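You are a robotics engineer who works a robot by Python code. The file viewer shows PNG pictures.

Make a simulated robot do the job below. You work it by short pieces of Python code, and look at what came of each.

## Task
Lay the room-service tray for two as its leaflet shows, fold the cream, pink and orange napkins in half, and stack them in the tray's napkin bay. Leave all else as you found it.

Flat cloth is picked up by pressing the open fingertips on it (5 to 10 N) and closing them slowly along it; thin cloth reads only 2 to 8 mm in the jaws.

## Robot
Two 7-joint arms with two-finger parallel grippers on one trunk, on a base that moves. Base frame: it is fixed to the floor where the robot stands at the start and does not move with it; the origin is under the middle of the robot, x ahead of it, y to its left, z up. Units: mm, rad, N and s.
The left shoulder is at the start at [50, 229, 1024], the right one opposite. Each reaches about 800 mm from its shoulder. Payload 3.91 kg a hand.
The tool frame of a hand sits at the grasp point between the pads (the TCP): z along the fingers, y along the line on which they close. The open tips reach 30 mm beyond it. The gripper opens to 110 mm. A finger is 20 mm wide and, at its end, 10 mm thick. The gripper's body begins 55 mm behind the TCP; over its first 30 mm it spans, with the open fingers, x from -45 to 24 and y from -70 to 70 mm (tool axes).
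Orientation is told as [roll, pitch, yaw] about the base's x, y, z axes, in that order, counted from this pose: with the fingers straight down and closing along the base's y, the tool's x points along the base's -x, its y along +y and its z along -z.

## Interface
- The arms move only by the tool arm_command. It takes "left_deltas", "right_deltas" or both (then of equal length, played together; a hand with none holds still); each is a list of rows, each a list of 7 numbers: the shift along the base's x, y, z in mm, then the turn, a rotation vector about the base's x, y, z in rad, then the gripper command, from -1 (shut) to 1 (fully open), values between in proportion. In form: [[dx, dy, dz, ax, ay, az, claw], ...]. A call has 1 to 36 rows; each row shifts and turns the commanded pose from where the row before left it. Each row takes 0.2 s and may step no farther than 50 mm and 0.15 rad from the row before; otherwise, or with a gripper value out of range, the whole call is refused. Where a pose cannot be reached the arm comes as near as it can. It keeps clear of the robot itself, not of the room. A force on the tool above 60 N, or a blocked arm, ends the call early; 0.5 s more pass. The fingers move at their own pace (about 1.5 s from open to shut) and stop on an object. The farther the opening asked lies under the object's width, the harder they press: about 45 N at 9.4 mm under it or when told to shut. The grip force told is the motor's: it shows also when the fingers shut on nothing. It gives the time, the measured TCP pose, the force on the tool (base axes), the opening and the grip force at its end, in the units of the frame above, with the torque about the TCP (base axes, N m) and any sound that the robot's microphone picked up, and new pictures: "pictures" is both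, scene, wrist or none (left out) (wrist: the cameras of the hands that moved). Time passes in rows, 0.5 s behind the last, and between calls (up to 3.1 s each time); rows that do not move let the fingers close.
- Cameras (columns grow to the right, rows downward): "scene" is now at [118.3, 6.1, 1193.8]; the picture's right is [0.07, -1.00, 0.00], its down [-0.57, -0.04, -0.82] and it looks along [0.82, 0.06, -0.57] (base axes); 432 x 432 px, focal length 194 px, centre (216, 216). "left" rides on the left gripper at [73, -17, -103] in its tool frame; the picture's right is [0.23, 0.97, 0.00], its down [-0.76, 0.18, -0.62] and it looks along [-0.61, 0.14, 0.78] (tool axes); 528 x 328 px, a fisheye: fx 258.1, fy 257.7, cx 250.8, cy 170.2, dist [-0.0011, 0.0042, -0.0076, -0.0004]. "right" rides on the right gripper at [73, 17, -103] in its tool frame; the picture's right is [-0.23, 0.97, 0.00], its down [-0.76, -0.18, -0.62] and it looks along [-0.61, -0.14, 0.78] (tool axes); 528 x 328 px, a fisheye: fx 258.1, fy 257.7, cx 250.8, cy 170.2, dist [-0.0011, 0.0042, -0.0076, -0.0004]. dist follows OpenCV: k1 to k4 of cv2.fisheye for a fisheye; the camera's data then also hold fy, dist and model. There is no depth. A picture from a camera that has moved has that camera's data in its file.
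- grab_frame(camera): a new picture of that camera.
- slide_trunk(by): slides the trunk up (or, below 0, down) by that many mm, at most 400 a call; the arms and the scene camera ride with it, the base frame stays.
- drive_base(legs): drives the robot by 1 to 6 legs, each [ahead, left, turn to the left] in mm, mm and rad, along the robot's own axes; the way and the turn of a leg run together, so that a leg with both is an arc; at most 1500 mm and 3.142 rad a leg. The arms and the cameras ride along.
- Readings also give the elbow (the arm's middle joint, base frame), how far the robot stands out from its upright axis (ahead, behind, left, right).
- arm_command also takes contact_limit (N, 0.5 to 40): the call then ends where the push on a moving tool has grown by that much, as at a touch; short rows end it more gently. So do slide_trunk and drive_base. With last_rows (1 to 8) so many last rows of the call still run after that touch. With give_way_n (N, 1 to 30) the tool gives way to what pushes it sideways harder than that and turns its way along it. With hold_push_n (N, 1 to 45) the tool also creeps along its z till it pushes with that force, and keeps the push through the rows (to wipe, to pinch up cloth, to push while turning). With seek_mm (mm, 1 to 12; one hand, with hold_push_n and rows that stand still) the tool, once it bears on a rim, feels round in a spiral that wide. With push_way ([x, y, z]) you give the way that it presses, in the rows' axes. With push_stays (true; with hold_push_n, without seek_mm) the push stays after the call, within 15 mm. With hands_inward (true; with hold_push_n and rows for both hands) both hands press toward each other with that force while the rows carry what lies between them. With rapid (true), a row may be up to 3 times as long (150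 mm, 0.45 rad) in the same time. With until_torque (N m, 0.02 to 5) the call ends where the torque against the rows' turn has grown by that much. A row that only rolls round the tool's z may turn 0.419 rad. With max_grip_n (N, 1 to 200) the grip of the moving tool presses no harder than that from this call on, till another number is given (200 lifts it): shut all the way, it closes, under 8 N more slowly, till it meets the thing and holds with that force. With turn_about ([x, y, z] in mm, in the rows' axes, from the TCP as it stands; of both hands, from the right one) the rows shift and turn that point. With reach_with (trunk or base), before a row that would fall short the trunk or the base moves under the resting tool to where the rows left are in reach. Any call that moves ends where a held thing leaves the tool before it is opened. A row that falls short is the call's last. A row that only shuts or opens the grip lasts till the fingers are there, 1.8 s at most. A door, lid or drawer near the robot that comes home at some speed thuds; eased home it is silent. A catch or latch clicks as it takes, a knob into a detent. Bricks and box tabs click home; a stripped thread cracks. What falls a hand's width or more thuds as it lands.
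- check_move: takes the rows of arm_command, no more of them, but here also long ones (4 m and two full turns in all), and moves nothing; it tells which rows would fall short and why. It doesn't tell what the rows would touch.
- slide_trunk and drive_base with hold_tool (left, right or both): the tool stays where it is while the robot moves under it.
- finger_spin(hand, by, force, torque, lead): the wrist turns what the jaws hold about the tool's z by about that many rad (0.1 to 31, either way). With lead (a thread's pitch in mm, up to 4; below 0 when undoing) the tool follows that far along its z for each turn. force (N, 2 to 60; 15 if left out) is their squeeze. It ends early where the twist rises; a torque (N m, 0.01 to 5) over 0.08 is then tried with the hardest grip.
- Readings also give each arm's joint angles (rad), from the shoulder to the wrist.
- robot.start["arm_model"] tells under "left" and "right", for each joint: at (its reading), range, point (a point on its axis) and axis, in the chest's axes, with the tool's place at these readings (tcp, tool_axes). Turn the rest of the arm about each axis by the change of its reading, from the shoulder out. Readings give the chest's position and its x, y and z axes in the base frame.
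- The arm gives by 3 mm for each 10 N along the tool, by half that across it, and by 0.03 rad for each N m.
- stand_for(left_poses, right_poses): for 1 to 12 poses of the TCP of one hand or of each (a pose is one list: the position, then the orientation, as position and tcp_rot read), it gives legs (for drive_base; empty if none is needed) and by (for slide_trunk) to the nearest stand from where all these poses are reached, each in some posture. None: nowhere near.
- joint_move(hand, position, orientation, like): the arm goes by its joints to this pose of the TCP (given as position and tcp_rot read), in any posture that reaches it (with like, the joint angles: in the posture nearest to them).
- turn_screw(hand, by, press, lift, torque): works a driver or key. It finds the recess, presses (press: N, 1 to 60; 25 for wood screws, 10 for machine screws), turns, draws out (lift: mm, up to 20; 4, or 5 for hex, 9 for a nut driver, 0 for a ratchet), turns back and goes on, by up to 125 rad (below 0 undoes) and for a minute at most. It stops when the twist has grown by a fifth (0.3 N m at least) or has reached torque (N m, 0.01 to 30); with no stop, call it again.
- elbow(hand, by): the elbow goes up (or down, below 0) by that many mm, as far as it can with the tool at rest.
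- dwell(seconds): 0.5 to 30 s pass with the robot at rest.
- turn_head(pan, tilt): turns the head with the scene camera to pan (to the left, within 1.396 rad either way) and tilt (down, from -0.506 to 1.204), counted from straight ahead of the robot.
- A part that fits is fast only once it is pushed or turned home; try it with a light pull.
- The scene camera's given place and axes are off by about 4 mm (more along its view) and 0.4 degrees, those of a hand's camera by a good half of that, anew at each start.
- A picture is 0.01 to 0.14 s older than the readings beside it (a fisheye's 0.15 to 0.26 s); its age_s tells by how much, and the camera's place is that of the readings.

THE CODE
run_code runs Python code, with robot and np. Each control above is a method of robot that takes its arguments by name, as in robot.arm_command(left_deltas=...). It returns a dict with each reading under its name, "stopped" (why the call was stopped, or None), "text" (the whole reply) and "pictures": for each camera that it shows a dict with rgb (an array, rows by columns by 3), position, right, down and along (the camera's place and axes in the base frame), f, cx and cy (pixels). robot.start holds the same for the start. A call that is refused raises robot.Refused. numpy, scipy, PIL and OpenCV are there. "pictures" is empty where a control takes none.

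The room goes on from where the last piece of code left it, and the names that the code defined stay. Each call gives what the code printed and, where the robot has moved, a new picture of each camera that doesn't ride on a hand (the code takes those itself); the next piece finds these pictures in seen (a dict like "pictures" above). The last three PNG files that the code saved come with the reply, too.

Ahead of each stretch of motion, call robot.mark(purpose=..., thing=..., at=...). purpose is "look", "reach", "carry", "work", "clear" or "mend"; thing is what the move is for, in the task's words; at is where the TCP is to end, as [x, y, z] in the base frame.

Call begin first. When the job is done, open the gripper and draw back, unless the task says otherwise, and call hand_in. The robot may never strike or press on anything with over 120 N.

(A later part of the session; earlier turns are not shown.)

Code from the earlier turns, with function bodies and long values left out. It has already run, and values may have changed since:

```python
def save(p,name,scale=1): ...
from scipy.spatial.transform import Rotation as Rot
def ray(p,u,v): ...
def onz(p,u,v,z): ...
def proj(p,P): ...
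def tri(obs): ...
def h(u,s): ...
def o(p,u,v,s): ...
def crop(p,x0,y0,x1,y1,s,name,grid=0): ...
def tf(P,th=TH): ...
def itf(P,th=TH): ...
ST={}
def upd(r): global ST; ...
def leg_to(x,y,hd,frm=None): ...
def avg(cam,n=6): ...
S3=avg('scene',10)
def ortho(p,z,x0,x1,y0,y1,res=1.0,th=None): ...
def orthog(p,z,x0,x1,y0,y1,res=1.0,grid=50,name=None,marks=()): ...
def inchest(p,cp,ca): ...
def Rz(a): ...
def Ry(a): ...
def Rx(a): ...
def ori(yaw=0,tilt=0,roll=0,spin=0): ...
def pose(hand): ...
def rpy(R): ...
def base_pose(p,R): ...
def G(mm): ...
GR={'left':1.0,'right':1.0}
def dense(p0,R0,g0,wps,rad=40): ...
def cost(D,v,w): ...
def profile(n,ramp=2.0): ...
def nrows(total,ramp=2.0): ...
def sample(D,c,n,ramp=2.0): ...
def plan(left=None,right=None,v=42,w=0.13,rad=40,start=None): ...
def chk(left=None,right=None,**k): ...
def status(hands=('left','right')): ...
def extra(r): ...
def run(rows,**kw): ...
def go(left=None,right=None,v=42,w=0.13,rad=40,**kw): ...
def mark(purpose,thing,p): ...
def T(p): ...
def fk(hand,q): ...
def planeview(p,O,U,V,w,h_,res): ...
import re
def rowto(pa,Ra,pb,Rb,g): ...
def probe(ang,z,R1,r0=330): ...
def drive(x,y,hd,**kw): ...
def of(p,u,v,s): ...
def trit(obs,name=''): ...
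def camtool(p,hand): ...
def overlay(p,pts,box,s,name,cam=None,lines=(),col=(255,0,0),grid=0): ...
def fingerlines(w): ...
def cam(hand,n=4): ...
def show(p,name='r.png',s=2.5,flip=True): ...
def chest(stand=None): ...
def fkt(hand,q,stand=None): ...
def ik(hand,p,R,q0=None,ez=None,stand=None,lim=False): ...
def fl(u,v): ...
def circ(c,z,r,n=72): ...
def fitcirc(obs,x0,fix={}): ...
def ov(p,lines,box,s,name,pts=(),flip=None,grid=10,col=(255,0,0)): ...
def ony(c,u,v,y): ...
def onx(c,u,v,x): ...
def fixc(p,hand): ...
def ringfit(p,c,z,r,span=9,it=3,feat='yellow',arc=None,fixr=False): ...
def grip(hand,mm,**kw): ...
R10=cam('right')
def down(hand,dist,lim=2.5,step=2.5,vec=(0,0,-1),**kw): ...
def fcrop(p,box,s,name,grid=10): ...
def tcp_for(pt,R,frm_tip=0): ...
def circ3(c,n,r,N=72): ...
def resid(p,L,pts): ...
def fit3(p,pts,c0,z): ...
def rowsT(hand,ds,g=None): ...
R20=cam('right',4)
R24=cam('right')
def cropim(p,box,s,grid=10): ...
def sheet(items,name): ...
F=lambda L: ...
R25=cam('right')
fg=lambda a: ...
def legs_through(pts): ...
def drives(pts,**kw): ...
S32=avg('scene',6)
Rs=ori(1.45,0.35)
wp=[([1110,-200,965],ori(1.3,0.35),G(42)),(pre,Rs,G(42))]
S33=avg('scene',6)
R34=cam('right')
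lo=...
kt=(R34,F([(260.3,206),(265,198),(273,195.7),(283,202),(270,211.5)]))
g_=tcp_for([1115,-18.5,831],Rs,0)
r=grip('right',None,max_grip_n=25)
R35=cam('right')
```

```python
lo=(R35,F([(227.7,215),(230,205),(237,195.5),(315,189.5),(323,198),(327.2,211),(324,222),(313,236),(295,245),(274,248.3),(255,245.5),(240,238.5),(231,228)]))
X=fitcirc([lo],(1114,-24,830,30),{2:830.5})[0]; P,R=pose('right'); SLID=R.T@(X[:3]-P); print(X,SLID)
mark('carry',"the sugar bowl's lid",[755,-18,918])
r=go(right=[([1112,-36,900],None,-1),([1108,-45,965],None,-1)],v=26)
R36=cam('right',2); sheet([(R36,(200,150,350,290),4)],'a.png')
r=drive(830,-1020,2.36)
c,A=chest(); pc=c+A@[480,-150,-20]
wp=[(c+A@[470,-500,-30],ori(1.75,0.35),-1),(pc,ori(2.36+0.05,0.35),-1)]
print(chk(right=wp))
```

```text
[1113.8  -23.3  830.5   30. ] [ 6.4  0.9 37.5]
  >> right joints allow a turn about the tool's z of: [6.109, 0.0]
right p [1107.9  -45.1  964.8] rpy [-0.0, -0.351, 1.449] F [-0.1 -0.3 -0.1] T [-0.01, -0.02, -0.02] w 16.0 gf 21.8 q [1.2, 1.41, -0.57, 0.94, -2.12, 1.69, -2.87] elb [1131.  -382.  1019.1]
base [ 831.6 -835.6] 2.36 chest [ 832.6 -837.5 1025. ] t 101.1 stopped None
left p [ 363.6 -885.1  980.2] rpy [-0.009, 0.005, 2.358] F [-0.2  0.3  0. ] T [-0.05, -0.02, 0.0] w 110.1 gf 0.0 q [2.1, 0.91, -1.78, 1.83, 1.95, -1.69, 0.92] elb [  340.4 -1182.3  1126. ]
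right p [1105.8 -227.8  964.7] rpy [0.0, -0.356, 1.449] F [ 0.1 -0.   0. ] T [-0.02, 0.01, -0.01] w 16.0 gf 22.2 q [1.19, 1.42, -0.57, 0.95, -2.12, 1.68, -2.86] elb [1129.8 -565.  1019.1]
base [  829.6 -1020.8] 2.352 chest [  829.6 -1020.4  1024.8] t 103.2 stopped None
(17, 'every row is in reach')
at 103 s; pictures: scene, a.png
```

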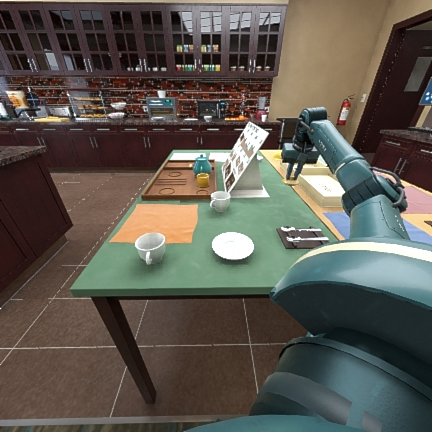

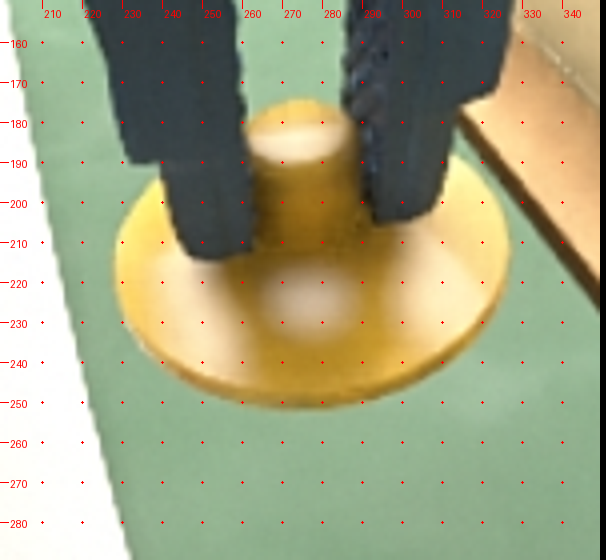

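```python
wp=[(c+A@[550,-490,-30],ori(1.75,0.35),-1),(pc,ori(2.36+0.05,0.35),-1)]
r=go(right=wp,rad=100,v=40)
S37=avg('scene',4)
if ST['right_joint angles'][1]<1.57:
    r=drives([(560,-1030,1.85),(190,-930,1.25),(100,-560,0.85)])
```

```text
>> right joints allow a turn about the tool's z of: [5.061, -0.873]
right p [ 597.  -575.6 1004.5] rpy [0.0, -0.354, 2.412] F [-0.1  0.2  0. ] T [-0.0, -0.03, -0.01] w 16.0 gf 22.1 q [1.75, 0.68, -1.28, 1.83, -1.65, 1.76, -2.07] elb [ 909.3 -520.6 1075.2]
base [  829.6 -1021.3] 2.352 chest [  829.7 -1020.7  1025. ] t 107.3 stopped None
left p [199.1 -74.1 980.2] rpy [-0.009, 0.005, 0.859] F [0.2 0.2 0.1] T [-0.03, 0.04, 0.0] w 110.1 gf 0.0 q [2.1, 0.91, -1.77, 1.83, 1.95, -1.69, 0.92] elb [ -99.   -71.5 1126.2]
right p [ 525.1 -285.  1004.4] rpy [0.0, -0.354, 0.911] F [-0.4  0.1 -0.2] T [-0.02, -0.07, -0.03] w 16.0 gf 22.2 q [1.75, 0.68, -1.28, 1.83, -1.65, 1.76, -2.07] elb [ 602.1 -592.5 1075.1]
base [  98.  -547.8] 0.853 chest [  97.3 -548.7 1025.1] t 116.2 stopped None
at 116 s; pictures: scene
```

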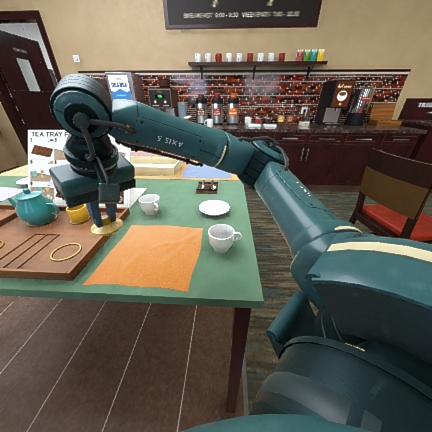

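```python
r=drive(252,-95,0.45)
Rs2=ori(0.5,0.352); pp=np.array([760,-16,877+3+36])-Rs2@SLID
r=go(right=[(pp,Rs2,-1)],v=25)
R38=cam('right'); show(R38); sheet([(R38,(200,160,350,310),6)],'a.png')
```

```text
left p [529.2 300.  980.4] rpy [-0.009, 0.005, 0.44] F [ 0.6 -0.4  0.1] T [0.05, 0.1, 0.0] w 110.1 gf 0.0 q [2.1, 0.91, -1.77, 1.83, 1.95, -1.69, 0.92] elb [ 257.4  423.  1126. ]
right p [ 741.5  -25.2 1004.3] rpy [-0.0, -0.354, 0.494] F [-0.3  0.1 -0.3] T [-0.04, -0.04, -0.03] w 16.0 gf 21.5 q [1.75, 0.68, -1.28, 1.83, -1.65, 1.76, -2.07] elb [ 687.3 -336.7 1075. ]
base [242.5 -90.4] 0.438 chest [ 243.8  -92.1 1025.1] t 119.3 stopped None
  >> right joints allow a turn about the tool's z of: [5.061, -0.873]
right p [754.8 -19.7 952.9] rpy [-0.0, -0.351, 0.503] F [-0.5 -0.1 -0.2] T [-0.01, -0.07, -0.03] w 16.0 gf 22.2 q [1.65, 0.7, -1.33, 1.85, -1.74, 1.67, -2.09] elb [ 689.7 -340.5 1049.9]
base [242.7 -90. ] 0.438 chest [ 244.   -91.7 1025.1] t 120.6 stopped None
at 121 s; pictures: scene, r.png, a.png
```

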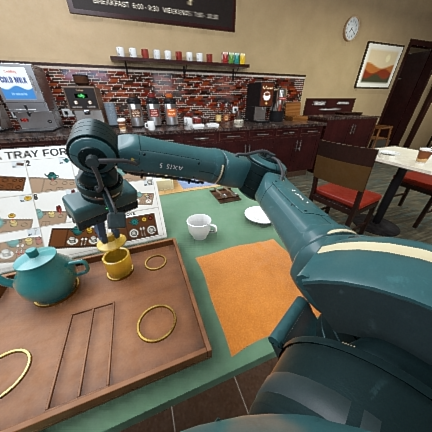

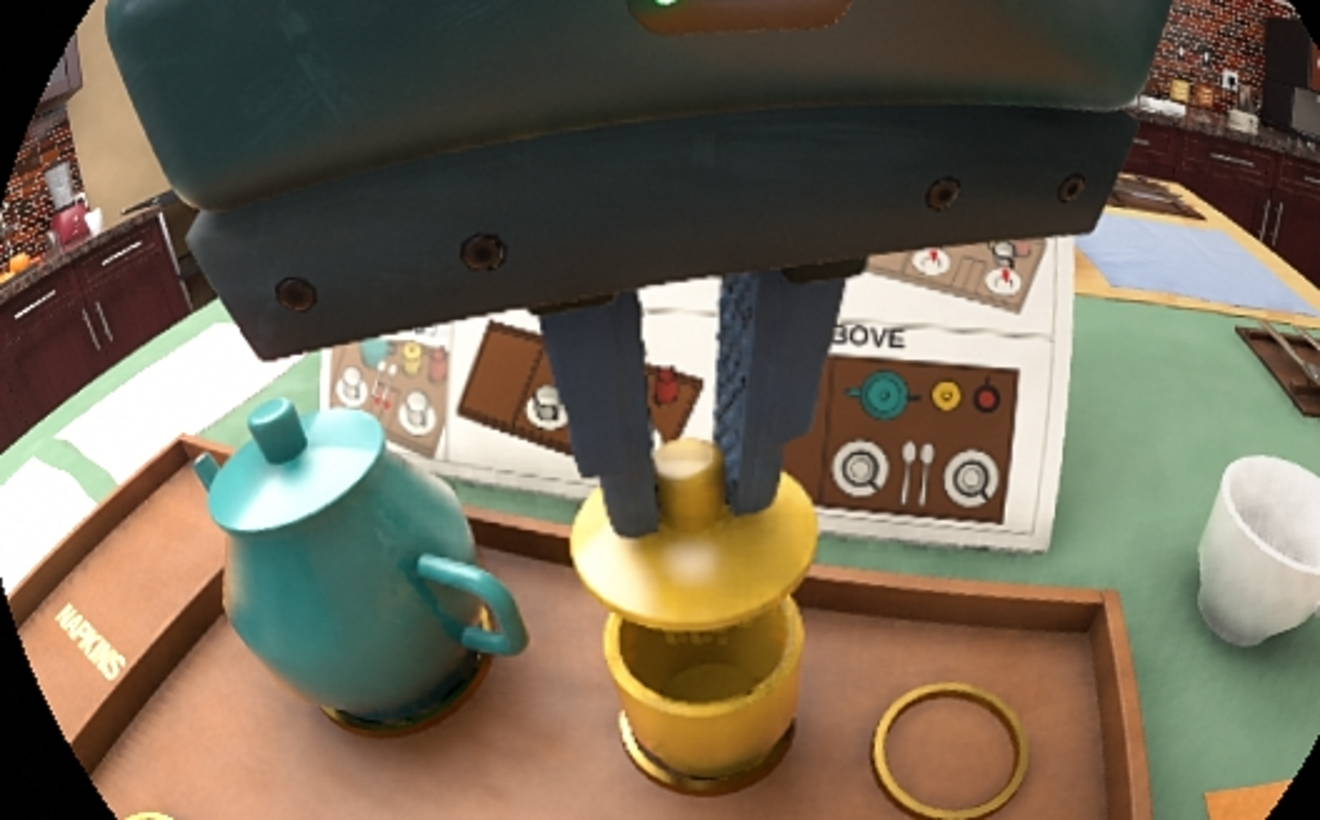

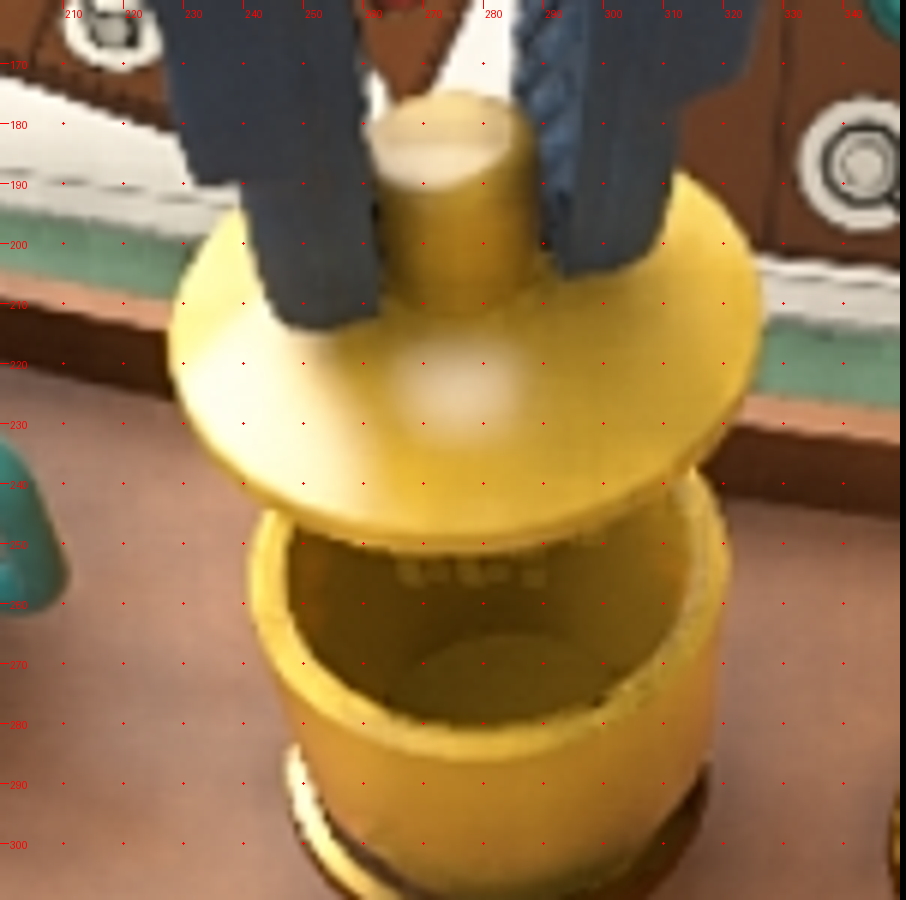

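```python
mi=(R38,F([(248,248),(247.3,256),(249,264),(256,273),(267,279),(280,280.8),(294,278),(306,270.5),(313,261),(314.7,252),(313,244)]))
mo=(R38,F([(242.5,247),(240.8,256),(243,267),(251,277.5),(264,284.3),(280,286.5),(296,283.3),(321.3,254),(319,243)]))
for z in (871,874,877,880): print(fitcirc([mi],(760,-16,877,25),{2:z})[0],fitcirc([mo],(760,-16,877,29),{2:z})[0])
for z in (823,826,829): print(ringfit(R38,(760,-100),z,25,span=9))
P,R=pose('right'); print('lid',P+R@SLID)
S38=avg('scene',6); sheet([(S38,(90,220,150,290),10),(R38,(230,265,335,328),7)],'a.png')
```

```text
[761.6 -16.3 871.   24.5] [761.6 -16.3 871.   29.2]
[759.5 -17.1 874.   24. ] [759.5 -17.1 874.   28.6]
[757.4 -17.9 877.   23.6] [757.4 -17.8 877.   28. ]
[755.3 -18.6 880.   23.1] [755.3 -18.6 880.   27.4]
(array([760.2, -99.8]), np.float64(25.257963463439573), 56, 0.048639351186761104)
(array([758.6, -99.1]), np.float64(24.880022195503305), 56, 0.047637349166446796)
(array([757. , -98.5]), np.float64(24.502031460338074), 56, 0.04860401563652239)
lid [760.4 -15.7 915.5]
at 121 s; pictures: a.png
```

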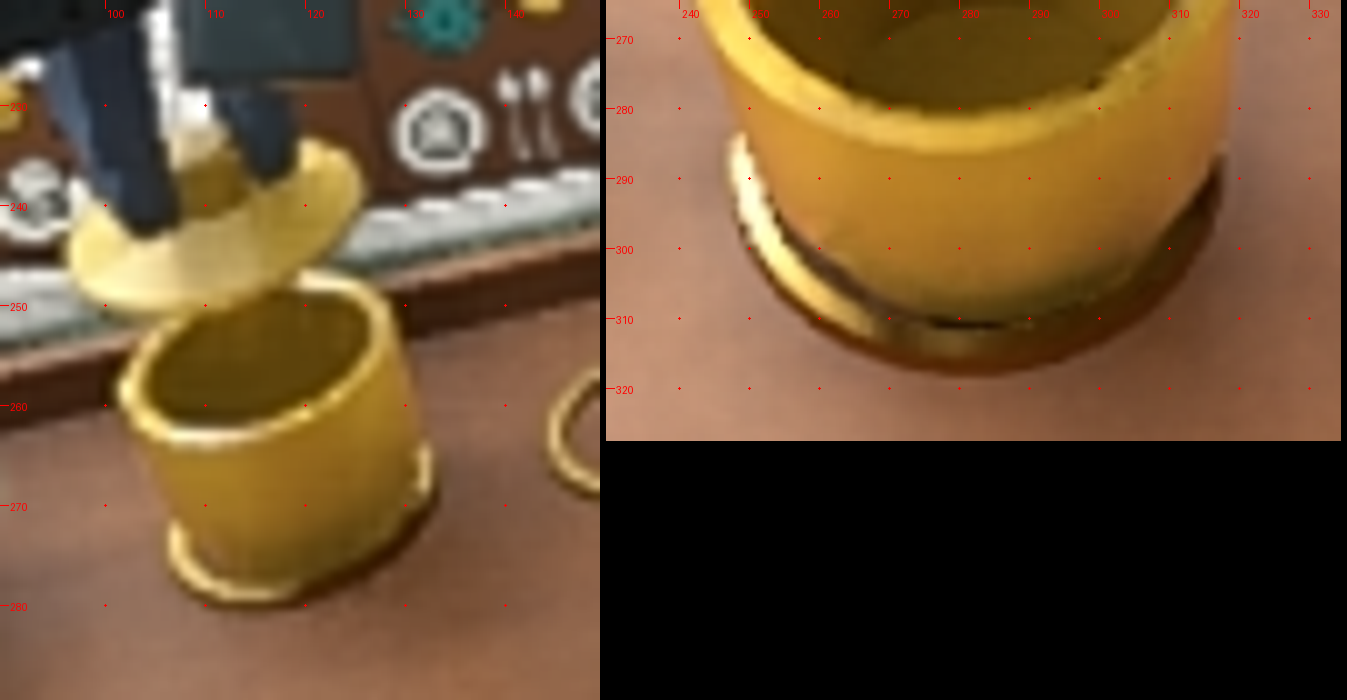

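```python
d=np.array([761.3,-16.4])-(P+R@SLID)[:2]
r=run(rowsT('right',[[d[0]/2,d[1]/2,-6],[d[0]/2,d[1]/2,-10],[0,0,-8]]+[[0,0,-2.2]]*11),contact_limit=2.5); status(['right'])
P,R=pose('right'); print('lid',P+R@SLID)
R39=cam('right'); S39=avg('scene',4); sheet([(S39,(90,230,150,290),10),(R39,(205,160,345,310),4.5)],'a.png')
```

```text
>> right joints allow a turn about the tool's z of: [5.236, -0.873]
  >> stopped in row 12 (right hand): the force on the tool changed by as much as was asked; the commanded pose now lies on the row's line, as far along as the tool got
STOPPED stopped in row 12 (right hand): the force on the tool changed by as much as was asked; the commanded pose now lies on the row's line, as far along as the tool got
right p [755.6 -19.7 914.6] rpy [-0.002, -0.353, 0.503] F [-0.3  0.4  0.5] T [-0.04, -0.06, -0.03] w 16.0 gf 21.6 q [1.58, 0.72, -1.37, 1.88, -1.81, 1.61, -2.07] elb [ 689.1 -345.7 1032. ]
base [242.7 -90. ] 0.438 chest [ 243.9  -91.7 1025.1] t 123.9 stopped stopped in row 12 (right hand): the force on the tool changed by as much as was asked; the commanded pose now lies on the row's line, as far along as the tool got
lid [761.3 -15.7 877.2]
at 124 s; pictures: scene, a.png
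```

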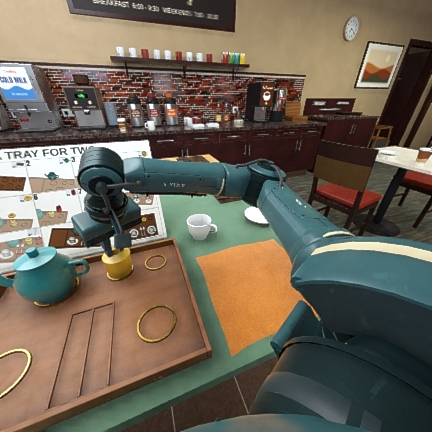

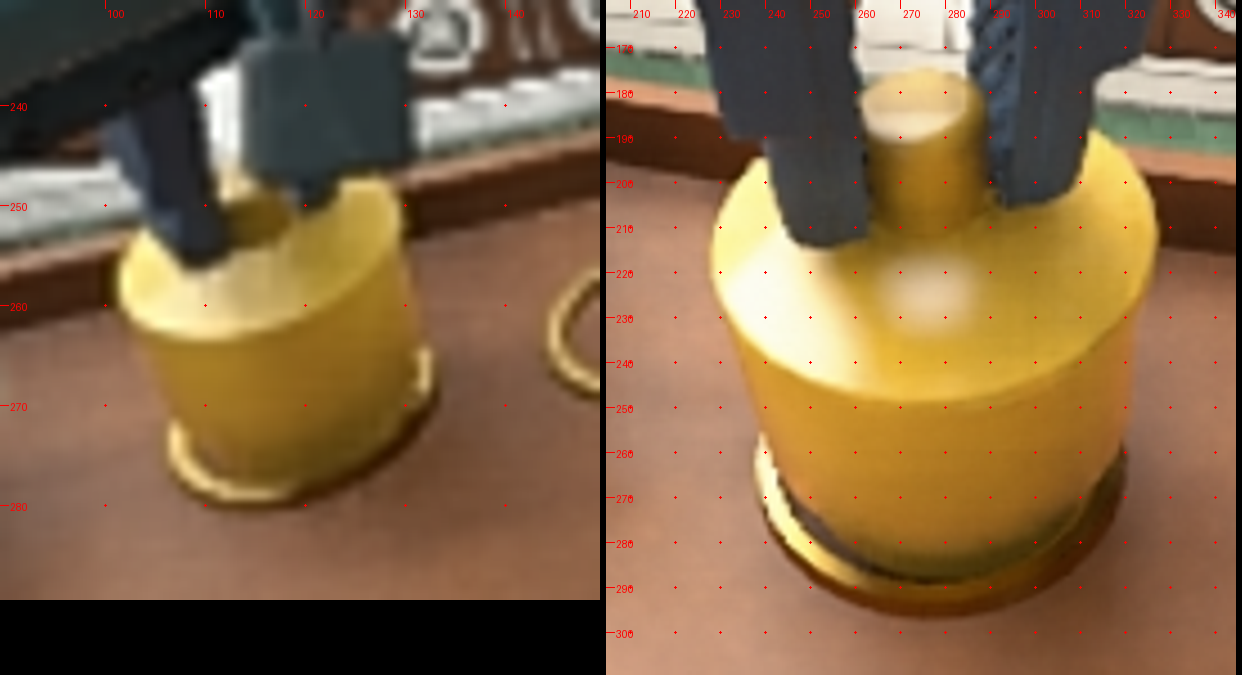

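```python
mark('clear',"the sugar bowl's lid",[690,-130,1010])
r=grip('right',34,max_grip_n=200)
c,A=chest()
r=go(right=[([752,-22,960],None,G(40)),(c+A@[400,-230,-10],ori(0.438,0.15),G(80))],left=[(c+A@[450,260,5],ori(0.438,0.2),G(84))],rad=30,v=32)
R40=cam('right'); show(R40,'r.png',2)
sheet([(R24,(165,110,290,175),6),(R25,(265,105,335,185),6)],'a.png')
sheet([(R20,(475,70,528,135),8),(R25,(150,110,260,175),7)],'b.png')
```

```text
>> right joints allow a turn about the tool's z of: [5.236, -0.873]
right p [755.1 -20.8 914.4] rpy [-0.002, -0.351, 0.503] F [-0.6  0.2  0.1] T [-0.05, -0.09, -0.04] w 33.9 gf 0.1 q [1.58, 0.72, -1.36, 1.89, -1.81, 1.61, -2.07] elb [ 688.6 -346.7 1032. ]
base [242.7 -90. ] 0.438 chest [ 243.9  -91.7 1025.1] t 124.4 stopped None
  >> left joints allow a turn about the tool's z of: [3.84, -2.094]
  >> right joints allow a turn about the tool's z of: [5.061, -0.873]
left p [ 541.5  334.6 1030. ] rpy [-0.002, -0.199, 0.44] F [ 0.6  0.1 -0.4] T [-0.01, 0.07, 0.0] w 84.6 gf 0.0 q [2.17, 0.95, -1.73, 1.8, 1.84, -1.69, 0.85] elb [ 237.9  424.2 1133.9]
right p [ 703.7 -130.8 1015.5] rpy [0.002, -0.155, 0.437] F [-0.3  0.3  0.1] T [-0.05, -0.04, -0.01] w 80.8 gf 0.1 q [1.88, 0.96, -1.33, 1.99, -1.33, 1.86, -2.07] elb [ 654.5 -421.3 1089. ]
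base [242.7 -90. ] 0.438 chest [ 243.9  -91.7 1025.4] t 126.7 stopped None
at 127 s; pictures: scene, r.png, a.png, b.png
```

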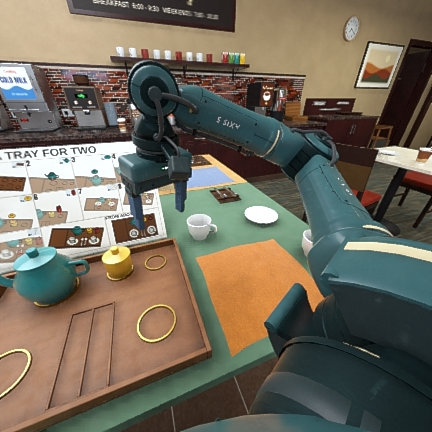

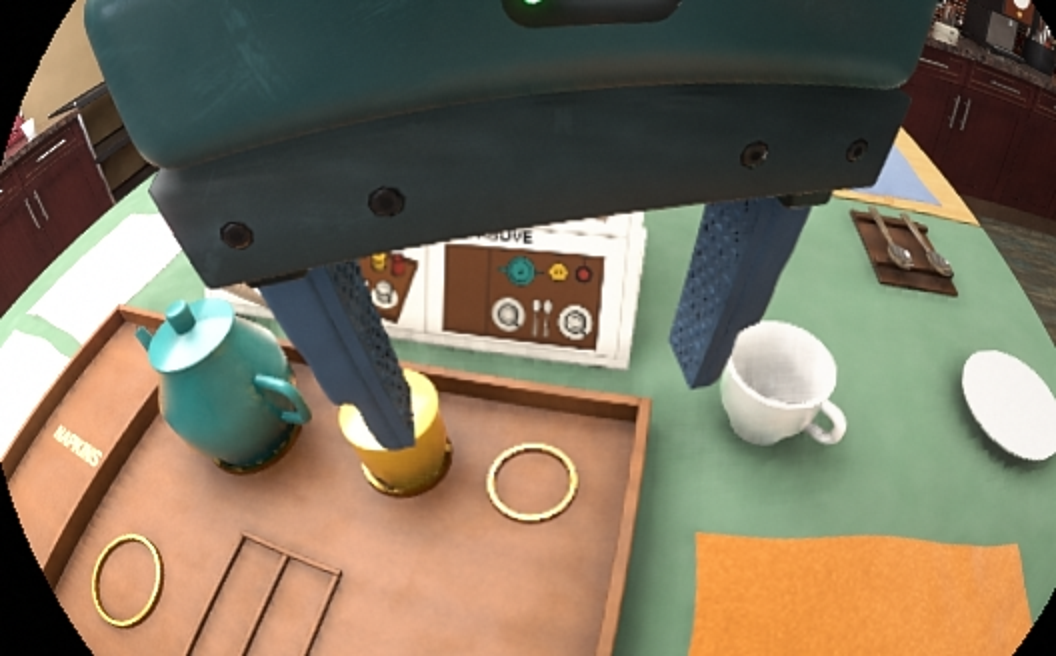

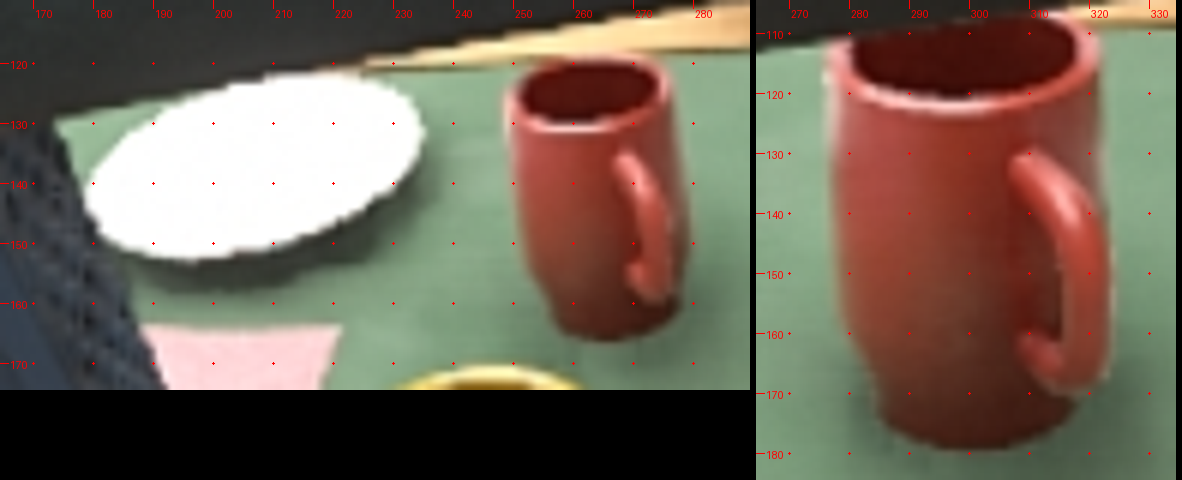

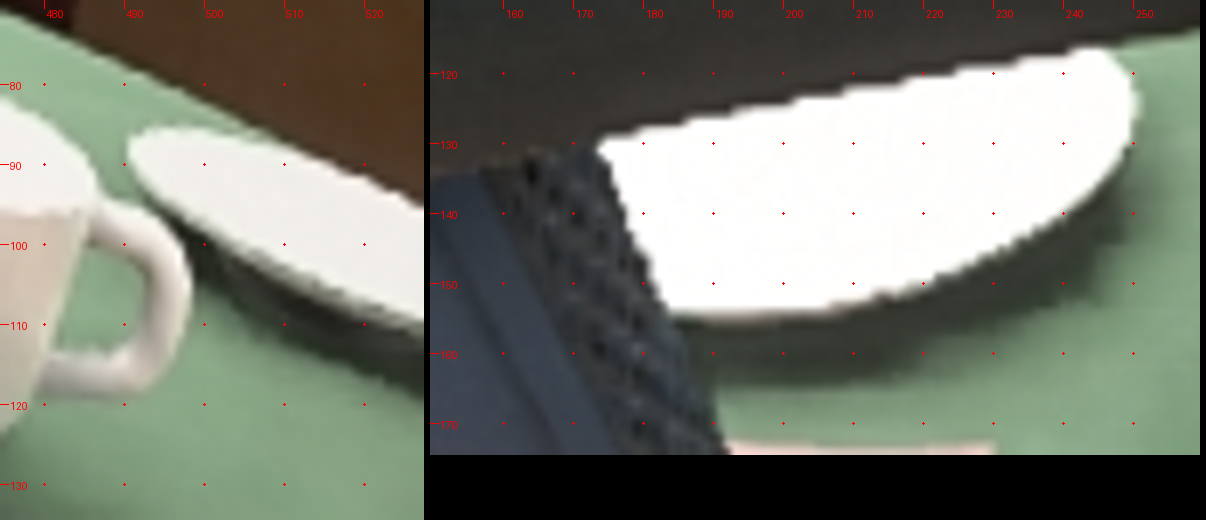

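```python
j24=(R24,F([(249.3,125.5),(253,121),(262,118.6),(271,119),(275.3,122.5),(271,128),(262,130.7),(253,130)]))
j25=(R25,F([(278,113),(282,119),(290,121.8),(299,122.2),(310,120),(318,115.5),(320,110)]))
print('jug rim',fitcirc([j24,j25],(1040,350,885,22)))
f24=(R24,F([(257,163),(261,165.5),(266,166.2),(273,164.7),(277.5,161.5)])); f25=(R25,F([(285,173),(291,178),(300,179.7),(310,177.8),(317,173)]))
print('jug foot',fitcirc([f24,f25],(1040,350,812,21))); print(fitcirc([f25],(1040,350,812,21),{2:812.5}))
trit([(R24,*fl(268.5,136)),(R25,*fl(309,132))],'junction'); trit([(R24,*fl(273.5,146)),(R25,*fl(319,146))],'bar')
s24=(R24,F([(178.5,144),(183,137),(195,127.5),(210,122.3),(222,121.6),(232,125),(235.3,131),(230,139.5),(218,148),(203,152.3),(190,152),(181,148.5)]))
s25=(R25,F([(185,154.5),(200,154.4),(215,151.7),(230,145),(243,137),(250,128),(249.5,120)]))
print('saucerL',fitcirc([s24,s25],(1120,490,828,60)))
for z in (826,830,834): print(fitcirc([s24],(1120,490,828,60),{2:z})[0])
sheet([(S33,(200,270,280,340),9),(R10,(455,230,528,328),6)],'a.png')
```

```text
jug rim (array([1045.8,  349.6,  877.5,   22.7]), array([ 0.3,  0. ,  0.2, -0.2,  0. ,  0.3, -0. , -0.3,  0.3, -0.3, -0.6, -0.3,  0.4,  0.7, -0.7]))
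jug foot (array([1039.2,  348. ,  807.3,   20.8]), array([ 1. ,  0.7,  0.5,  0.3, -0.2, -0.3, -0.7, -0.5, -0. ,  0.1]))
(array([1031.4,  348.4,  812.5,   20. ]), array([ 0.1, -0.2, -0. ,  0.2, -0.1]))
junction [1032.7  339.2  860.8] [[-0.0, -0.3], [0.0, 0.4]]
bar [1009.6  329.9  856.6] [[0.0, 0.4], [-0.0, -0.7]]
saucerL (array([1105. ,  479. ,  826. ,   60.8]), array([ 0.2,  2. ,  0.7, -0.5, -1.1, -1.3, -0.8,  0.5, -0.3, -0.5, -0.1, -0.1, -1.3, -0.6, -0.3,  1.2,  1.1,  0.8, -0.1]))
[1105.2  477.3  826.    61.2]
[1098.1  474.4  830.    60.2]
[1091.1  471.6  834.    59.3]
at 127 s; pictures: a.png
```

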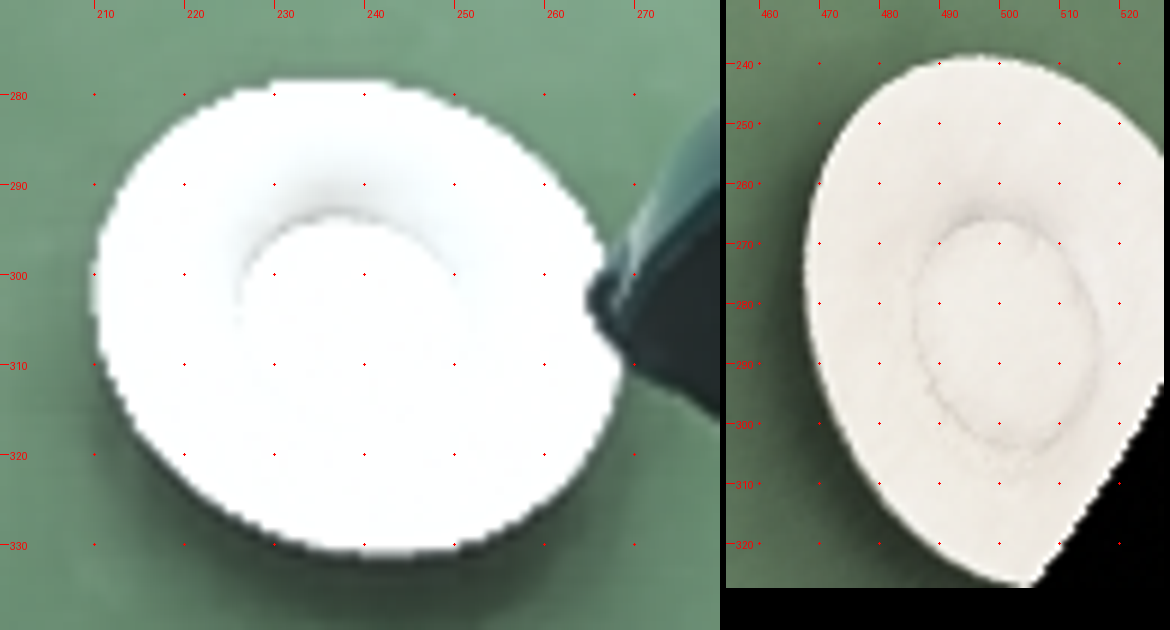

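```python
def chk_at(stand,hand,wps,sub=1):
    c,A=chest(); cs,As=chest((stand[0],stand[1],stand[2],c[2]-(stand[3] if len(stand)>3 else 0)*-1))
    M=A@As.T
    p,R=pose(hand); rows=[]
    for w_ in wps:
        p2=c+M@(np.array(w_[0],float)-cs); R2=M@w_[1]
        rows.append(rowto(p,R,p2,R2,0)); p,R=p2,R2
    t=robot.check_move(**{hand+'_deltas':rows})['text']; return t[:230]
JUG=np.array([1038,349,0.])
def jugpath(yaw0,dy,tl):
    y1=yaw0+dy
    return [([830,250,1030],ori(-1.2 if yaw0<-1 else yaw0,tl)),([900,400,1000],ori(yaw0,tl)),([1038,360,950],ori(yaw0,tl)),([1038,353,880],ori(yaw0,tl)),([1038,365,985],ori(yaw0,tl)),([850,400,1030],ori(yaw0+0.15*dy,tl)),([790,200,1050],ori(yaw0+0.45*dy,tl)),([755,-40,1030],ori(yaw0+0.85*dy,tl)),([758,-102,980],ori(y1,tl)),([758,-102,885],ori(y1,tl)),([750,-102,1000],ori(y1,tl)),([780,200,1030],ori(0.3,0.3)),([900,430,1000],ori(0,0.4)),([1060,480,860],ori(0,0.45)),([1000,480,960],ori(0,0.45)),([700,400,960],ori(-0.5,0.45))]
for st in [(266,200,-0.95),(266,150,-0.95),(268,170,-0.8),(268,130,-0.7)]:
    for ya in (-1.83,-0.26):
        print(st,ya,chk_at(st,'left',jugpath(ya,2.62,0.22)))
```

```text
(266, 200, -0.95) -1.83 left hand would fall short: row 6, 7, 8, 12, 13, 14, 15, 16 (row 6: joint 6 at its end (1 is at the shoulder); short by 167.0 mm and 0.332 rad; another posture of the arm reaches the last pose; with reach_with the robot looks for 
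(266, 200, -0.95) -0.26 left hand would fall short: row 1, 2, 3, 4, 5, 6, 7, 8, 9, 10, 11, 12, 16 (row 1: joint 1, 6 at its end (1 is at the shoulder); short by 65.0 mm and 0.157 rad; another posture of the arm reaches the last pose; with reach_with the 
(266, 150, -0.95) -1.83 left hand would fall short: row 16 (row 16: joint 2, 6 at its end (1 is at the shoulder); short by 57.0 mm and 0.087 rad; another posture of the arm reaches the last pose; with reach_with the robot looks for a place from which the
(266, 150, -0.95) -0.26 left hand would fall short: row 1, 2, 3, 4, 5, 6, 7, 8, 9, 10, 11, 12, 13, 14, 15, 16 (row 1: joint 1, 6 at its end (1 is at the shoulder); short by 118.0 mm and 0.244 rad; another posture of the arm reaches the last pose; with re
(268, 170, -0.8) -1.83 left hand would fall short: row 6, 7, 8, 13, 14, 15, 16 (row 6: joint 1, 6 at its end (1 is at the shoulder); short by 108.0 mm and 0.209 rad; another posture of the arm reaches the last pose; with reach_with the robot looks for a
(268, 170, -0.8) -0.26 left hand would fall short: row 2, 3, 8, 9, 10, 11, 12 (row 2: joint 1, 6 at its end (1 is at the shoulder); short by 166.0 mm and 0.0 rad; another posture of the arm reaches the last pose; with reach_with the robot looks for a pl
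(268, 130, -0.7) -1.83 left hand would fall short: row 3, 5, 9, 10, 11, 12 (row 3: joint 1 at its end (1 is at the shoulder); short by 9.0 mm and 0.0 rad; another posture of the arm reaches the last pose; with reach_with the robot looks for a place from
(268, 130, -0.7) -0.26 left hand would fall short: row 8, 9, 10, 11, 12 (row 8: joint 2, 7 at its end (1 is at the shoulder); short by 71.0 mm and 0.314 rad; another posture of the arm reaches the last pose; with reach_with the robot looks for a place f
at 127 s; pictures: scene
```

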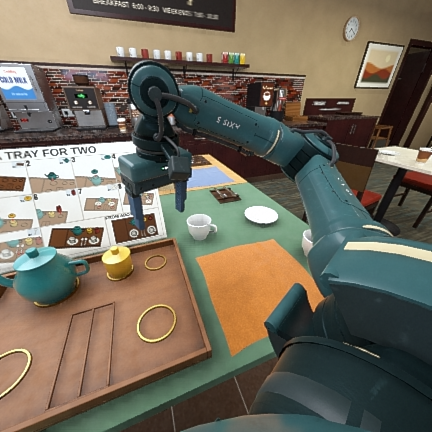

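```python
def chk_at(stand,hand,wps,dz=0):
    c,A=chest(); cs,As=chest((stand[0],stand[1],stand[2],c[2]+dz)); M=A@As.T
    p,R=pose(hand); rows=[]
    for w_ in wps:
        p2=c+M@(np.array(w_[0],float)-cs); R2=M@w_[1]
        rows.append(rowto(p,R,p2,R2,0)); p,R=p2,R2
    t=robot.check_move(**{hand+'_deltas':rows})['text']; return t[:150]
for dz in (90,140,190):
  for st in [(266,220,-0.95),(266,160,-0.95),(268,200,-0.8)]:
    print(dz,st,chk_at(st,'left',jugpath(-1.83,2.62,0.22),dz))
```

```text
90 (266, 220, -0.95) left hand would fall short: row 16 (row 16: joint 2 at its end (1 is at the shoulder); short by 116.0 mm and 0.175 rad; the last pose is in reach with
90 (266, 160, -0.95) left hand would fall short: row 16 (row 16: joint 2, 6 at its end (1 is at the shoulder); short by 138.0 mm and 0.227 rad; another posture of the arm 
90 (268, 200, -0.8) left hand would fall short: row 16 (row 16: joint 2, 4 at its end (1 is at the shoulder); short by 35.0 mm and 0.052 rad; the last pose is in reach wi
140 (266, 220, -0.95) left hand would fall short: row 16 (row 16: joint 2 at its end (1 is at the shoulder); short by 96.0 mm and 0.157 rad; the last pose is in reach with 
140 (266, 160, -0.95) left hand would fall short: row 16 (row 16: joint 2 at its end (1 is at the shoulder); short by 117.0 mm and 0.192 rad; another posture of the arm rea
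140 (268, 200, -0.8) left hand would fall short: row 16 (row 16: joint 2, 4 at its end (1 is at the shoulder); short by 33.0 mm and 0.052 rad; the last pose is in reach wi
190 (266, 220, -0.95) left hand would fall short: row 16 (row 16: joint 2, 4 at its end (1 is at the shoulder); short by 22.0 mm and 0.035 rad; the last pose is in reach wi
190 (266, 160, -0.95) left hand would fall short: row 16 (row 16: joint 2 at its end (1 is at the shoulder); short by 40.0 mm and 0.07 rad; another posture of the arm reach
190 (268, 200, -0.8) left hand would fall short: row 16 (row 16: joint 4 at its end (1 is at the shoulder); short by 16.0 mm and 0.017 rad; the last pose is in reach with
at 127 s; pictures: scene
```

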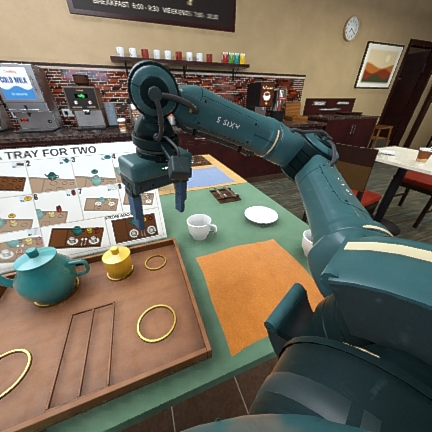

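```python
mark('reach','the jug',[1038,353,880])
r=upd(robot.slide_trunk(by=120)); extra(r); status()
c,A=chest()
def probe2(ang,z,R1,r0=300):
    p,R=pose('left'); d=A@np.array([np.cos(ang),np.sin(ang),0]); cc=np.array([c[0],c[1],z])
    p1=cc+d*r0; pm=cc+A@[330,330,0]; R1=A@R1
    Rm=Rot.from_rotvec(Rot.from_matrix(R1@R.T).as_rotvec()*0.6).as_matrix()@R
    rows=[rowto(p,R,pm,Rm,-1),rowto(pm,Rm,p1,R1,-1)]+[list(map(float,itf(-10*d)))+[0,0,0,-1] for i in range(28)]
    t=robot.check_move(left_deltas=rows)['text']; m=re.search(r'\(row (\d+): ([^;]*); short by ([\d.]+)',t)
    return (r0-10*(int(m.group(1))-2)+float(m.group(3)),int(m.group(1)),m.group(2)) if m else t
for z in (830,780,720,670):
    print(z,probe2(0,z,ori(-2.3,1.1,0,np.pi)),probe2(0,z,ori(np.pi,0.5,0,np.pi)),probe2(0.7,z,ori(np.pi+0.3,1.0,0,np.pi)),probe2(0.8,z,ori(np.pi+0.8,0.5,0,np.pi)),probe2(1.57,z,ori(-1.57,0.8,0,0)))
```

```text
left p [ 541.7  334.8 1149.5] rpy [-0.0, -0.199, 0.44] F [0.5 0.3 0. ] T [-0.05, 0.08, -0.01] w 84.6 gf 0.2 q [2.19, 0.95, -1.74, 1.79, 1.85, -1.69, 0.84] elb [ 237.4  423.5 1255. ]
right p [ 703.9 -130.3 1134.9] rpy [0.002, -0.155, 0.437] F [-0.3  0.1  0.2] T [-0.04, -0.03, -0.01] w 80.8 gf 0.0 q [1.89, 0.96, -1.34, 1.98, -1.33, 1.86, -2.07] elb [ 653.7 -421.  1208.8]
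base [242.7 -90. ] 0.438 chest [ 244.   -91.9 1143.7] t 128.7 stopped None
830 (166.0, 16, "the arm would meet the robot's body") (157.0, 17, "the arm would meet the robot's body") (194.0, 13, "the arm would meet the robot's body") (227.0, 10, 'joint 4 at its end (1 is at the shoulder)') (217.0, 11, 'joint 3, 4 at its end (1 is at the shoulder)')
780 (166.0, 16, "the arm would meet the robot's body") (141.0, 19, "the arm would meet the robot's body") (194.0, 13, "the arm would meet the robot's body") (212.0, 12, "the arm would meet the robot's body") (231.0, 10, 'joint 3, 7 at its end (1 is at the shoulder)')
720 (222.0, 11, "the arm would meet the robot's body") (185.0, 14, "the arm would meet the robot's body") (261.0, 7, "the arm would meet the robot's body") (260.0, 7, "the arm would meet the robot's body") (383.0, 2, 'joint 3, 5 at its end (1 is at the shoulder)')
670 (222.0, 11, "the arm would meet the robot's body") (185.0, 14, "the arm would meet the robot's body") (261.0, 7, "the arm would meet the robot's body") (260.0, 7, "the arm would meet the robot's body") (230.0, 10, "the arm would meet the robot's body")
at 129 s; pictures: scene
```

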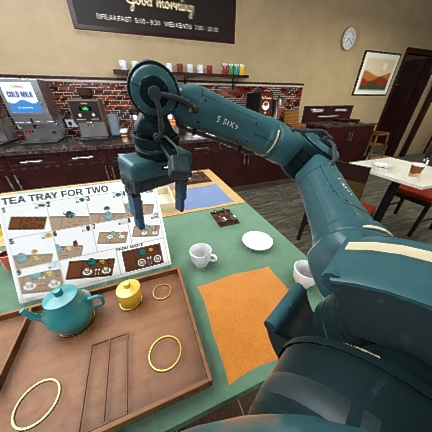

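```python
for z in (770,760,750,740,730):
    print(z,probe2(0,z,ori(np.pi,0.5,0,np.pi)),probe2(0.8,z,ori(np.pi+0.8,0.5,0,np.pi)))
sheet([(S32,(60,290,180,400),5),(S37,(60,270,180,380),5)],'a.png')
for st in [(255,230,-1.05),(255,200,-0.95),(255,260,-1.05)]:
    print(st,chk_at(st,'left',jugpath(-1.83,2.62,0.22)[:-1]))
```

```text
770 (141.0, 19, "the arm would meet the robot's body") (212.0, 12, "the arm would meet the robot's body")
760 (141.0, 19, "the arm would meet the robot's body") (214.0, 11, "the arm would meet the robot's body")
750 (180.0, 15, "the arm would meet the robot's body") (255.0, 7, "the arm would meet the robot's body")
740 (185.0, 14, "the arm would meet the robot's body") (260.0, 7, "the arm would meet the robot's body")
730 (185.0, 14, "the arm would meet the robot's body") (260.0, 7, "the arm would meet the robot's body")
(255, 230, -1.05) every row is in reach
(255, 200, -0.95) every row is in reach
(255, 260, -1.05) every row is in reach
at 129 s; pictures: scene, a.png
```

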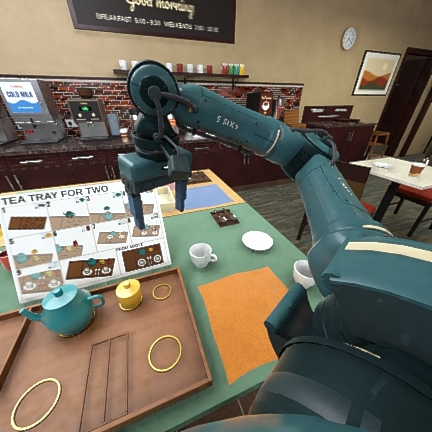

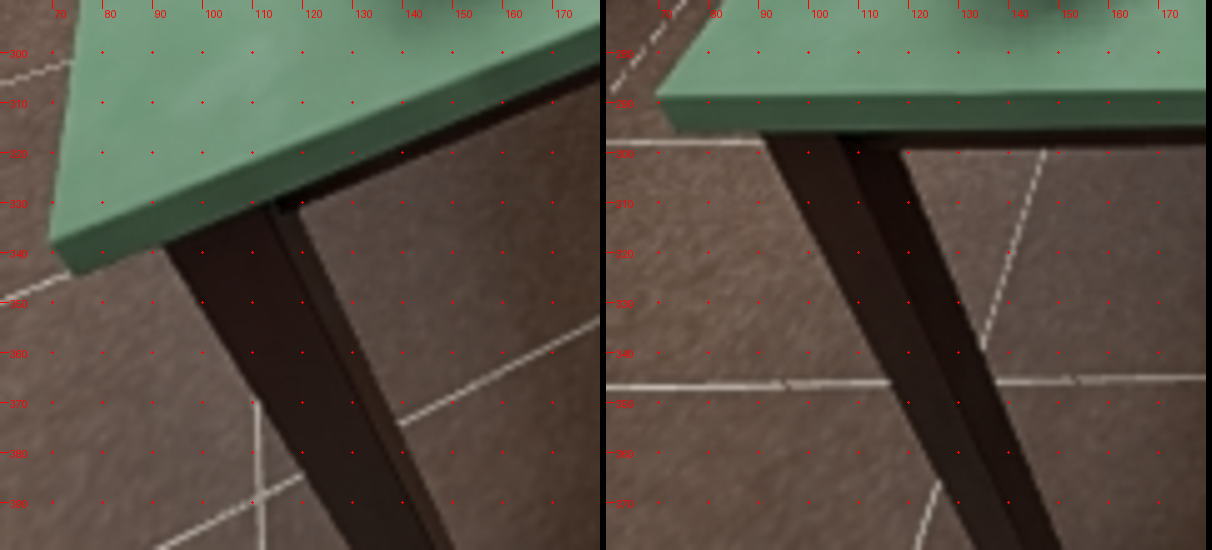

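```python
r=drive(254,230,-1.03)
r=upd(robot.turn_head(pan=0.85,tilt=0.7))
S41=avg('scene',6); save(S41,'s.png',3); L41=cam('left'); show(L41,'l.png',2)
```

```text
>> cut short: leg 1
left p [ 706.1  -50.3 1150.4] rpy [0.0, -0.199, -1.076] F [ 0.3 -0.6 -0.1] T [0.06, 0.03, 0.0] w 84.6 gf 0.0 q [2.19, 0.95, -1.74, 1.79, 1.85, -1.69, 0.84] elb [ 778.8  257.8 1255. ]
right p [ 250.1 -237.1 1135. ] rpy [0.003, -0.157, -1.082] F [-0.2  0.1  0.3] T [-0.01, 0.0, 0.0] w 80.8 gf 0.0 q [1.89, 0.96, -1.34, 1.98, -1.33, 1.86, -2.07] elb [ -41.9 -202.3 1209. ]
base [261.7 225.8] -1.078 chest [ 264.4  224.3 1143.7] t 132.8 stopped None
at 135 s; pictures: scene, s.png, l.png
```

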